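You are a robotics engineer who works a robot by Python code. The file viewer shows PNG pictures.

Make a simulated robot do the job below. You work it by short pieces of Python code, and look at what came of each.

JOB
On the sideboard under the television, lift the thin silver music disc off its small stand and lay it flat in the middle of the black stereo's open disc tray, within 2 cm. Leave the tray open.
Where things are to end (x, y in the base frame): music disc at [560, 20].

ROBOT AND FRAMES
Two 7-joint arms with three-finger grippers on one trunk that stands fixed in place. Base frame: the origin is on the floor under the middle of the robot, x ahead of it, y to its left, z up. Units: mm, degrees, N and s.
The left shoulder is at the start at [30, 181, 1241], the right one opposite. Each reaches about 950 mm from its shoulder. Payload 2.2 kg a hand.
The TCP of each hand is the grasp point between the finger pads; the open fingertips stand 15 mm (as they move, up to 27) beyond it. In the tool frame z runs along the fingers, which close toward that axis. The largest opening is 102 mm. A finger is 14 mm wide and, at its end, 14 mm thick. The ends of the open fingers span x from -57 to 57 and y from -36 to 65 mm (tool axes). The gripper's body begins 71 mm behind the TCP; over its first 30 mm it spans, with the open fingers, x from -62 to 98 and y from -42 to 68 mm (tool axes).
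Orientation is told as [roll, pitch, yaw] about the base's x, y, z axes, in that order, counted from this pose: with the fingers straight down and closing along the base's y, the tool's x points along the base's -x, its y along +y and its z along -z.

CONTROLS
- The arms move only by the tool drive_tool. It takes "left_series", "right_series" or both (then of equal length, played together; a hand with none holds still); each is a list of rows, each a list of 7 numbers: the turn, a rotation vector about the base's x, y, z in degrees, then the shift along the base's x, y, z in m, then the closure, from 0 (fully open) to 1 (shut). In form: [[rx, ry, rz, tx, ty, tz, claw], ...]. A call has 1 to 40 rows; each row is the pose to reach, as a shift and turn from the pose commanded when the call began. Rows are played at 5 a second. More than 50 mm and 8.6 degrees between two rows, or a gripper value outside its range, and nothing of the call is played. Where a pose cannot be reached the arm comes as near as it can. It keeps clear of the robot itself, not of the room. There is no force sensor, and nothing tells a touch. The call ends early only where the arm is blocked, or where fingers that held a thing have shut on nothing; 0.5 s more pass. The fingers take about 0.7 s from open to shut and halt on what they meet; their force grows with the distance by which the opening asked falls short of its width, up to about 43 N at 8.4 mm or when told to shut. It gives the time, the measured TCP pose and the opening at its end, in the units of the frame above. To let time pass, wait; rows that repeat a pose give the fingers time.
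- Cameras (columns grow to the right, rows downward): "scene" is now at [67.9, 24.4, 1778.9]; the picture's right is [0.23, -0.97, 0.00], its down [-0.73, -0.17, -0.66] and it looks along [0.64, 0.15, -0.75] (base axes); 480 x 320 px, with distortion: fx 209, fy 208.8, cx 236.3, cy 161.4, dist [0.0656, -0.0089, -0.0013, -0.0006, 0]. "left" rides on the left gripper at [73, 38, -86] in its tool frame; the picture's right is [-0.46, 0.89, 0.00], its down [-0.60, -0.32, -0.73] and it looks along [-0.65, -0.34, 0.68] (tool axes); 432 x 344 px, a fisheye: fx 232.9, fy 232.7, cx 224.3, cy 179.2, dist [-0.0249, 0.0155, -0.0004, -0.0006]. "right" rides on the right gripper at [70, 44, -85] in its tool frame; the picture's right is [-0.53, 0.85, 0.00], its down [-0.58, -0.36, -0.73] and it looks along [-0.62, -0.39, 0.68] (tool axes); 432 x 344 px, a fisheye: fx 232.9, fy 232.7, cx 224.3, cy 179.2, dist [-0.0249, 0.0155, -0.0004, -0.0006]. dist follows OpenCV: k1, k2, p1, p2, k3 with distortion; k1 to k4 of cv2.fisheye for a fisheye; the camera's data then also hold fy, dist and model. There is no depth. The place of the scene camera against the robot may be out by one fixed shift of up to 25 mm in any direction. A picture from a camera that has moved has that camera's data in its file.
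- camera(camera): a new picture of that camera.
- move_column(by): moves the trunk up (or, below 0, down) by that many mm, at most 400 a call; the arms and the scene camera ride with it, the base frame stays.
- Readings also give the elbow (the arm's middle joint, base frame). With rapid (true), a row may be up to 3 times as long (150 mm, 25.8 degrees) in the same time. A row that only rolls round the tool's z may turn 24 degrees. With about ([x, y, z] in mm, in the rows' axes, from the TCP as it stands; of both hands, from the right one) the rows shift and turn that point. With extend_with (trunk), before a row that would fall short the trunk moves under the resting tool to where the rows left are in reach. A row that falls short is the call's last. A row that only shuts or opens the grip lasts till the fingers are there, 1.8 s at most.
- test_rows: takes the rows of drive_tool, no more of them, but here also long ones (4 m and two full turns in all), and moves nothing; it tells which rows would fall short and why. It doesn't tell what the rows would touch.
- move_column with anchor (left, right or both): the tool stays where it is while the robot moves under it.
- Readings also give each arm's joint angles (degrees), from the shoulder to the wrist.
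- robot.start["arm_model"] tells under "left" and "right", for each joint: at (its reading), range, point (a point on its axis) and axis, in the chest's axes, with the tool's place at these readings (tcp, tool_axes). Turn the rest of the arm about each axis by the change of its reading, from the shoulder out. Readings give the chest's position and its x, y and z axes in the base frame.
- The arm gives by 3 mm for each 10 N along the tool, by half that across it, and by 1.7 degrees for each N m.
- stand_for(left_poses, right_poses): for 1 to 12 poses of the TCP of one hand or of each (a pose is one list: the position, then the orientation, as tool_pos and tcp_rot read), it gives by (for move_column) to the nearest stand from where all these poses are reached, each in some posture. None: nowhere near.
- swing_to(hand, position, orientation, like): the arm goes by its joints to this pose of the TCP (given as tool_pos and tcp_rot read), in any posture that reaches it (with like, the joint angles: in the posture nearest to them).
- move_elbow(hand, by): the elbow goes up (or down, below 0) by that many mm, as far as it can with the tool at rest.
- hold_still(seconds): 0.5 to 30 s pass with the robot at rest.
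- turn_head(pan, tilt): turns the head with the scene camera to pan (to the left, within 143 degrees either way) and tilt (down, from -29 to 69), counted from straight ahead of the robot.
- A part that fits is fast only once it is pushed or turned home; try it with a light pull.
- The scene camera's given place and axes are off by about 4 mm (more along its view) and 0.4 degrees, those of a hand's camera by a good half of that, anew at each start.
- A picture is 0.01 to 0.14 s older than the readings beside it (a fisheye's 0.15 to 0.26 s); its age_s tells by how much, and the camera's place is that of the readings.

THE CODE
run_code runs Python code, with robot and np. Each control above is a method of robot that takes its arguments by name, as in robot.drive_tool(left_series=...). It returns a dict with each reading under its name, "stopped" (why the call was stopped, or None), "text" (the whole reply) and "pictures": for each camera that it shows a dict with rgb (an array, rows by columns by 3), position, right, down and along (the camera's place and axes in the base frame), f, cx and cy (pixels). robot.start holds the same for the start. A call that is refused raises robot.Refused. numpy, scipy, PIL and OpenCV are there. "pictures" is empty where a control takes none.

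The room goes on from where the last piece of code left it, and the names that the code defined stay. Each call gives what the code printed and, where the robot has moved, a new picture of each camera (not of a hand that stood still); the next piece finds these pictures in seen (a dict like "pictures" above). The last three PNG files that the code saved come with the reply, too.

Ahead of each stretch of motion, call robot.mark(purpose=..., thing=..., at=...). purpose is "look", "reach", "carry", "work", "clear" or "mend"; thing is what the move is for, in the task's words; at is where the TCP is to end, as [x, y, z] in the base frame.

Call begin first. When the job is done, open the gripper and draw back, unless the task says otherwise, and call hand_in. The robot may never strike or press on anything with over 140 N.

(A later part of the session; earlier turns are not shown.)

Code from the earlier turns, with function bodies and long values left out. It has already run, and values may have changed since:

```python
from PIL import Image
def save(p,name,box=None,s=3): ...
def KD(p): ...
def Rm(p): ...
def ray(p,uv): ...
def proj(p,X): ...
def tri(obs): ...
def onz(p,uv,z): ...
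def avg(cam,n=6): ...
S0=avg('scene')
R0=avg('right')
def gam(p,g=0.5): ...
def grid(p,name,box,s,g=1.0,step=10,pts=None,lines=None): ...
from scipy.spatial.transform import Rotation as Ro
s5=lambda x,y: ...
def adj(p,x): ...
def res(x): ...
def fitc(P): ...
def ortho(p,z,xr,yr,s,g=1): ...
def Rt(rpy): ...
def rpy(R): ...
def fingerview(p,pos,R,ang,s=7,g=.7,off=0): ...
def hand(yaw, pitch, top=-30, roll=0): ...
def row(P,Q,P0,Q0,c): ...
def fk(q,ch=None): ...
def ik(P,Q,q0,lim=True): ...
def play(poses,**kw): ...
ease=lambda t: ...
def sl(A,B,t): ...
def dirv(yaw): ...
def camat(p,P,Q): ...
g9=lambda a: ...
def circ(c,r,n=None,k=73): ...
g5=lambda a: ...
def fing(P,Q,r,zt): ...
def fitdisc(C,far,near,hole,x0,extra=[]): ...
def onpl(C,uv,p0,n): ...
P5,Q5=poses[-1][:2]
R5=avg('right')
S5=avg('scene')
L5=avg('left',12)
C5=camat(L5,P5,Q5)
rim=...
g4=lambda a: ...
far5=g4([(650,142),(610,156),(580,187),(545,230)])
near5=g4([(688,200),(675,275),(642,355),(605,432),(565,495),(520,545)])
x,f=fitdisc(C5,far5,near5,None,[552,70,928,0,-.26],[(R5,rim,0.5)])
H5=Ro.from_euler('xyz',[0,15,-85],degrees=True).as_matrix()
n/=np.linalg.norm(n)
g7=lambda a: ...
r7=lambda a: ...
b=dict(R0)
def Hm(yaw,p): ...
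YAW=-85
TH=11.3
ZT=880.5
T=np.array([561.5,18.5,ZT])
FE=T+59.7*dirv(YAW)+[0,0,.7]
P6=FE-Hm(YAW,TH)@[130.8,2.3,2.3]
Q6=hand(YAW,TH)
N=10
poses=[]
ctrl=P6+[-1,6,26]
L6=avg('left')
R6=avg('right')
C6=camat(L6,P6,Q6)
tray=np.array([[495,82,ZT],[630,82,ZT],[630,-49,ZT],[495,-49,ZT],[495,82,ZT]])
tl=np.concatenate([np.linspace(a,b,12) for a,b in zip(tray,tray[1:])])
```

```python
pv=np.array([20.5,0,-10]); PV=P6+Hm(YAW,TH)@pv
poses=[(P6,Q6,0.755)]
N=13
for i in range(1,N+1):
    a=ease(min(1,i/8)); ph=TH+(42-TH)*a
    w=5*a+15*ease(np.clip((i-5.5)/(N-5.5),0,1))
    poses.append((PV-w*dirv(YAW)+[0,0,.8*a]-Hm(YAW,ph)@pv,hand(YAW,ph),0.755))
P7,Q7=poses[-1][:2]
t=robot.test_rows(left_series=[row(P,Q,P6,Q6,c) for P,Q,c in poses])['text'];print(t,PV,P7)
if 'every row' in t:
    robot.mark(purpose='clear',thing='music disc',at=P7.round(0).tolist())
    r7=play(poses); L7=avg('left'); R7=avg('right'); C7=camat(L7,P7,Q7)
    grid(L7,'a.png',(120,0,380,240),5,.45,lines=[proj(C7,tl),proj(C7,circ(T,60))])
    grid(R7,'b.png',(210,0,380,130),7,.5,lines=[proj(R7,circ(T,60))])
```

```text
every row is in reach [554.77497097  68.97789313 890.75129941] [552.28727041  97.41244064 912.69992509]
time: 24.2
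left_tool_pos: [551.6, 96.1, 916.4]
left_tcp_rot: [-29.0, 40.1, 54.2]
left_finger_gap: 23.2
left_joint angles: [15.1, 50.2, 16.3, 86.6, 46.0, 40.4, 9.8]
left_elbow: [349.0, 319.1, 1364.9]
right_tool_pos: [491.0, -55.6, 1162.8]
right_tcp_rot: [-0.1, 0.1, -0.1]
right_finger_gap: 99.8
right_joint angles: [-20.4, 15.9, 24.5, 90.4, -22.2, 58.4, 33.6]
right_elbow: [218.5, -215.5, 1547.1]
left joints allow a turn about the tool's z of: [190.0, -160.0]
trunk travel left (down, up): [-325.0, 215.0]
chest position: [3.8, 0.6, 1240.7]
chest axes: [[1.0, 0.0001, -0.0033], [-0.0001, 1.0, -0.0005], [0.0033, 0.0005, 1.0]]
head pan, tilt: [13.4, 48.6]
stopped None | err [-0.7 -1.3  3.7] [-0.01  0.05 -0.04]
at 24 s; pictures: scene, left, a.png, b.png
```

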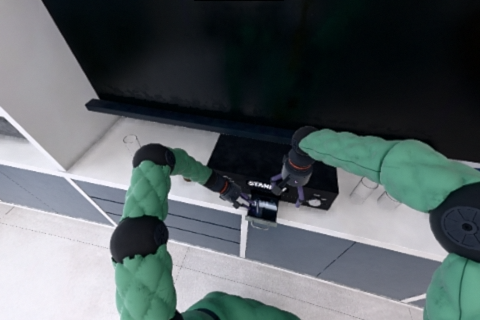

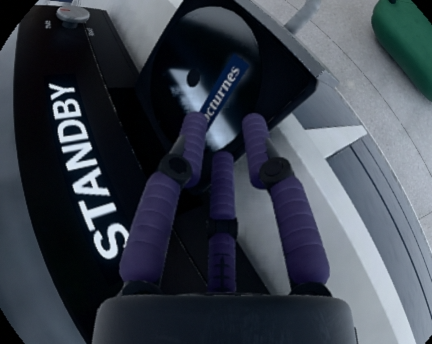

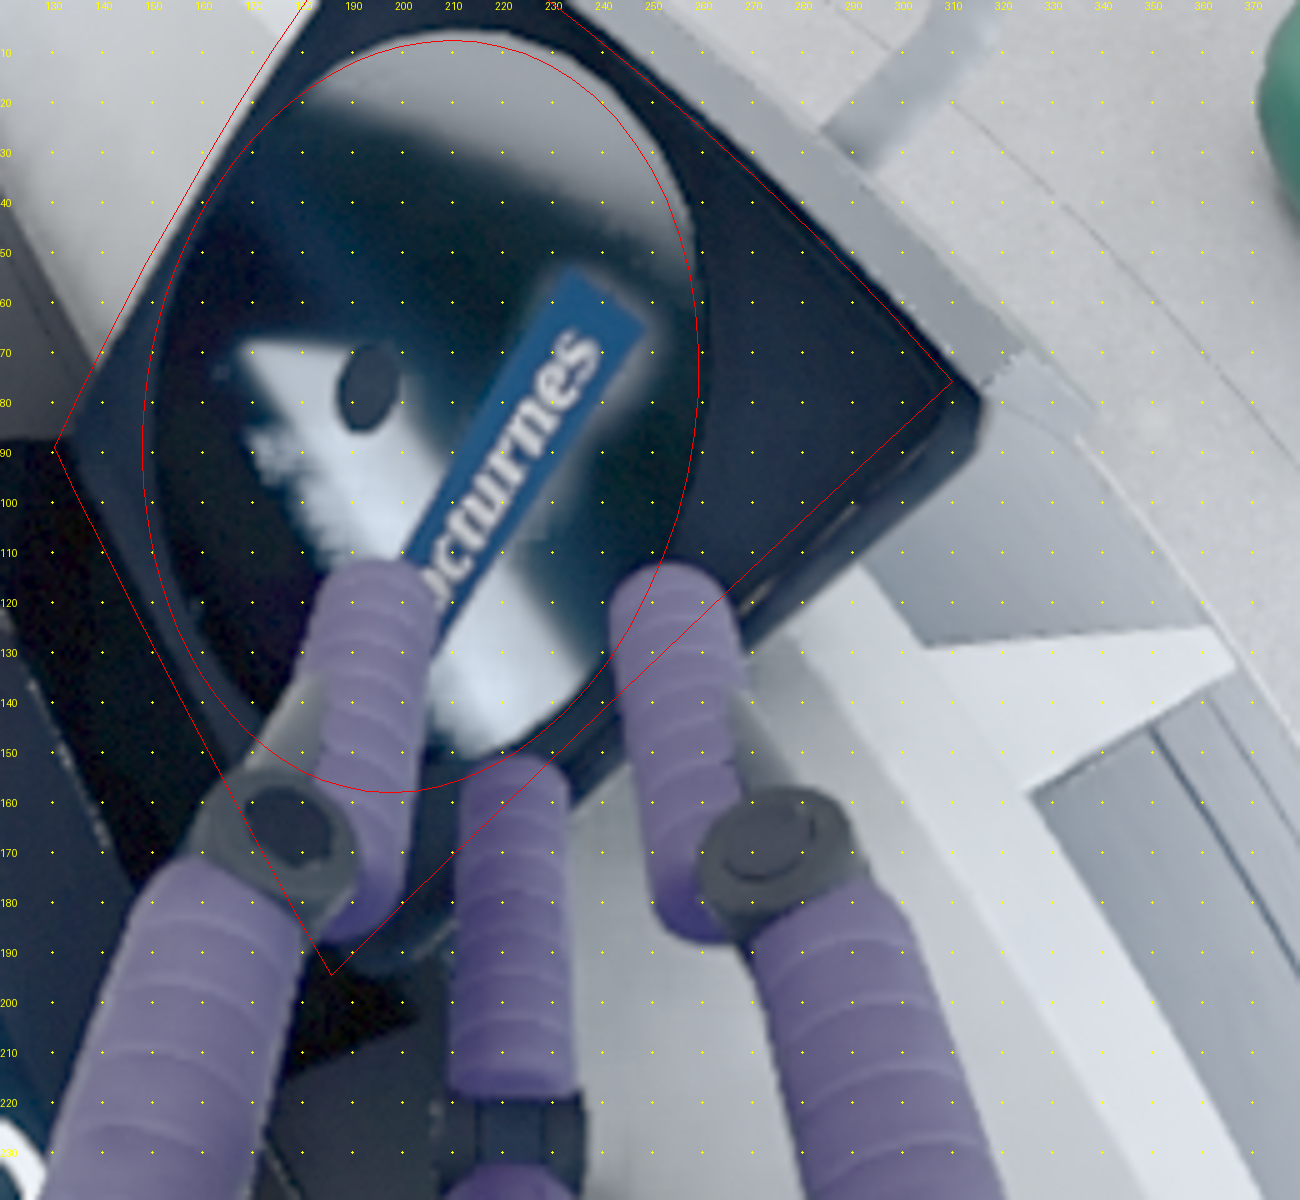

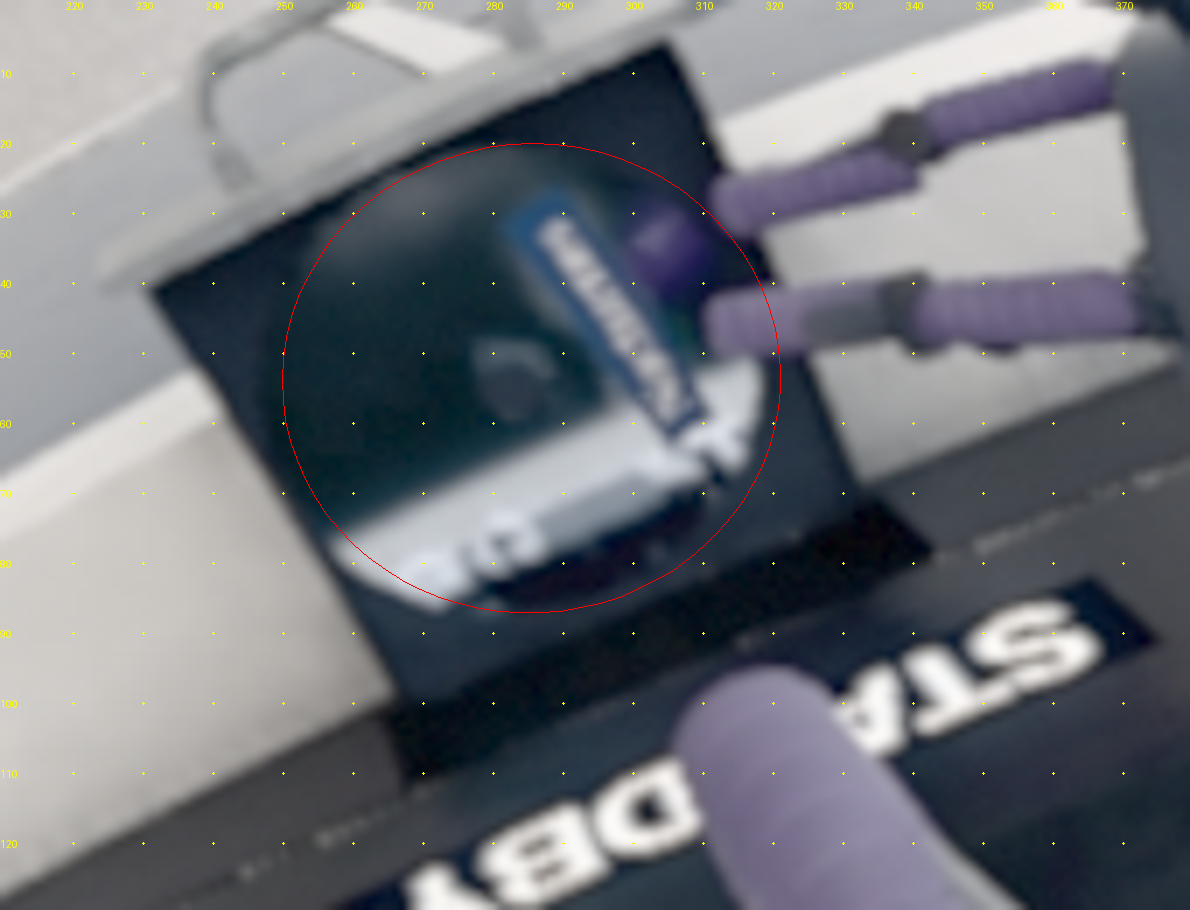

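```python
print('hole (left cam)',onz(C7,np.array([368,389])/5+[119.5,-.5],881).round(1))
P8=np.array([490,205,1030.]); ctrl=P7-70*Q7[:,2]
N=10;poses=[]
for i in range(1,N+1):
    t=ease(i/N); poses.append(((1-t)**2*P7+2*t*(1-t)*ctrl+t*t*P8,Q7,0.755*(1-np.clip((i-3)/6,0,1))))
robot.mark(purpose='clear',thing='music disc',at=P8.round(0).tolist())
r8=play(poses); R8=avg('right'); S8=avg('scene')
grid(R8,'a.png',(210,0,380,130),7,.5,lines=[proj(R8,circ(np.array([560,20,881.]),60))])
im=Image.new('RGB',(1200,1000))
for i,p in enumerate((S0,S8)): im.paste(Image.fromarray(gam(p,.7)).crop((110,115,410,240)).resize((1200,500),Image.BICUBIC),(0,500*i))
im.save('b.png')
```

```text
hole (left cam) [557.3  19.  881. ]
time: 26.7
left_tool_pos: [488.2, 203.3, 1032.8]
left_tcp_rot: [-28.7, 40.3, 54.4]
left_finger_gap: 99.6
left_joint angles: [24.0, 29.7, 13.7, 100.6, 35.8, 50.4, 13.6]
left_elbow: [257.5, 371.1, 1462.4]
right_tool_pos: [491.1, -55.4, 1162.8]
right_tcp_rot: [-0.1, 0.1, -0.1]
right_finger_gap: 99.8
right_joint angles: [-20.3, 16.0, 24.4, 90.4, -22.2, 58.5, 33.6]
right_elbow: [218.5, -215.5, 1547.1]
left joints allow a turn about the tool's z of: [190.0, -160.0]
trunk travel left (down, up): [-325.0, 215.0]
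chest position: [3.5, 1.1, 1240.6]
chest axes: [[1.0, 0.0, -0.0031], [0.0, 1.0, -0.0009], [0.0031, 0.0009, 1.0]]
head pan, tilt: [13.4, 48.6]
stopped None | err [-1.8 -1.7  2.8] [-0.04  0.35 -0.03]
at 27 s; pictures: scene, left, a.png, b.png
```

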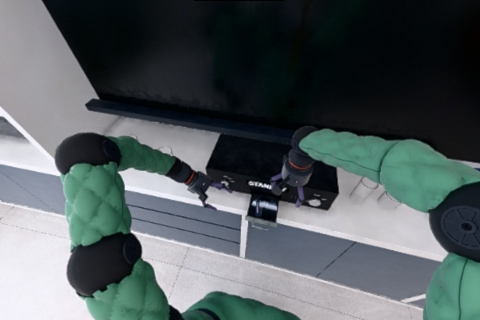

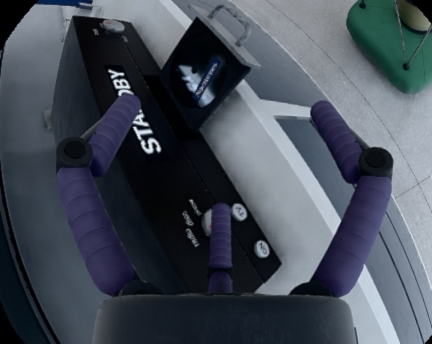

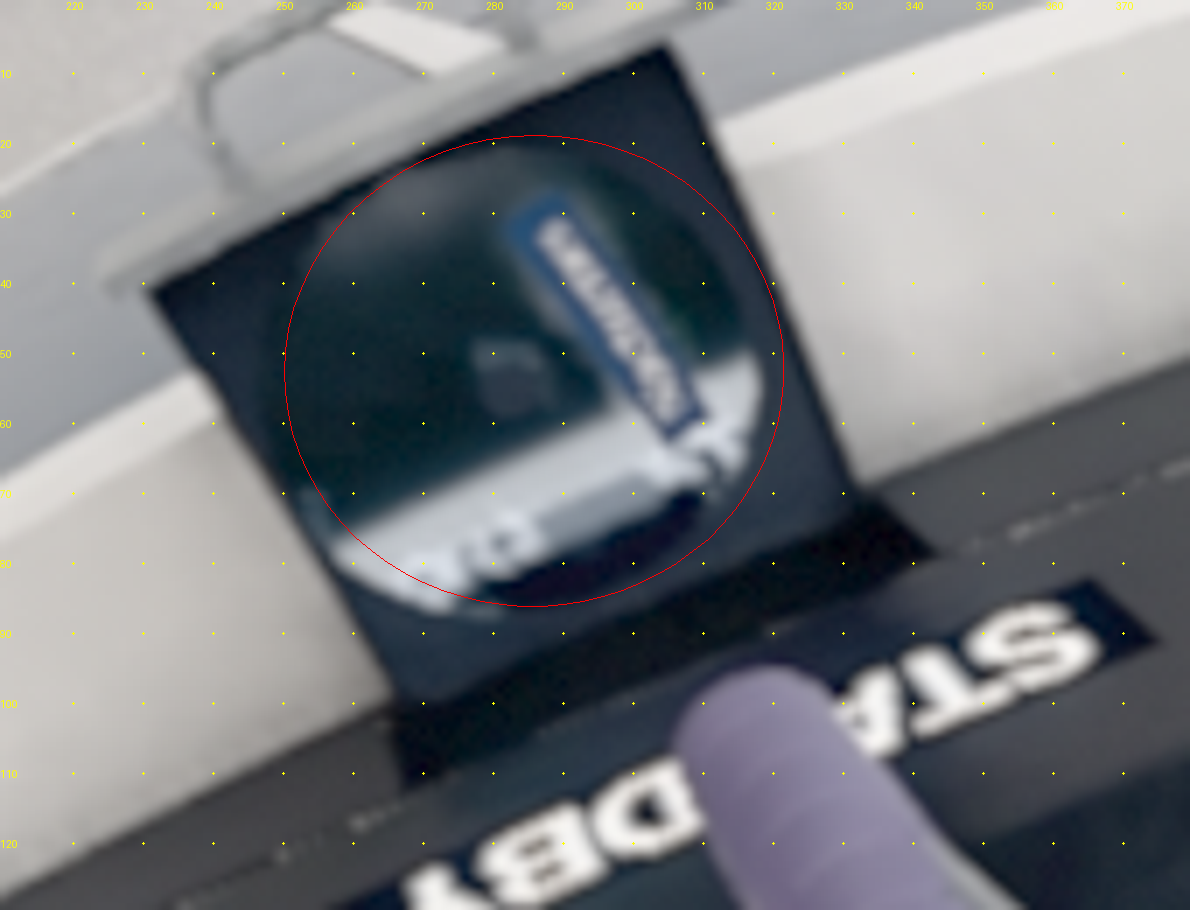

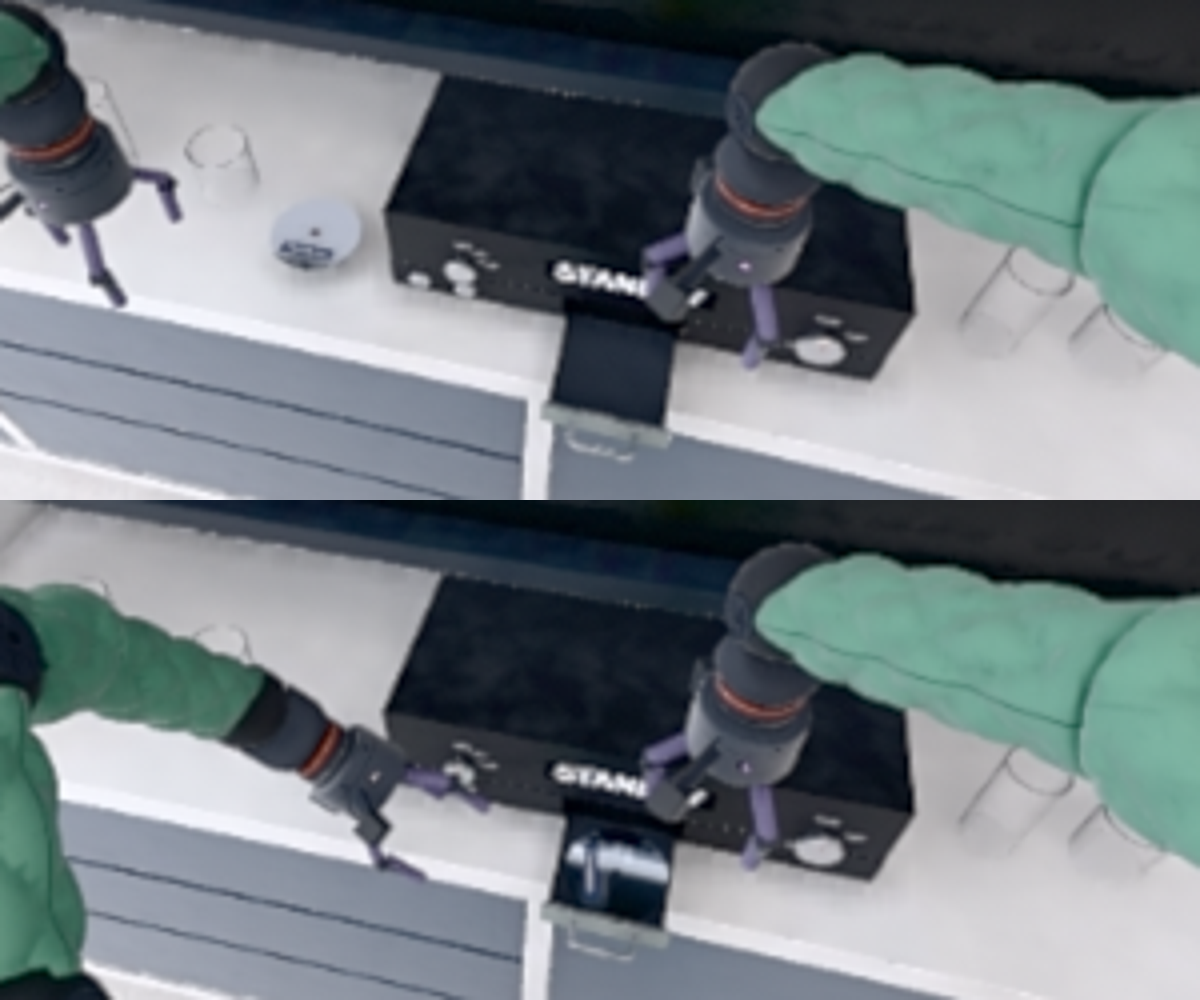

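Request:
hand_in()

```text
Handed in.
```

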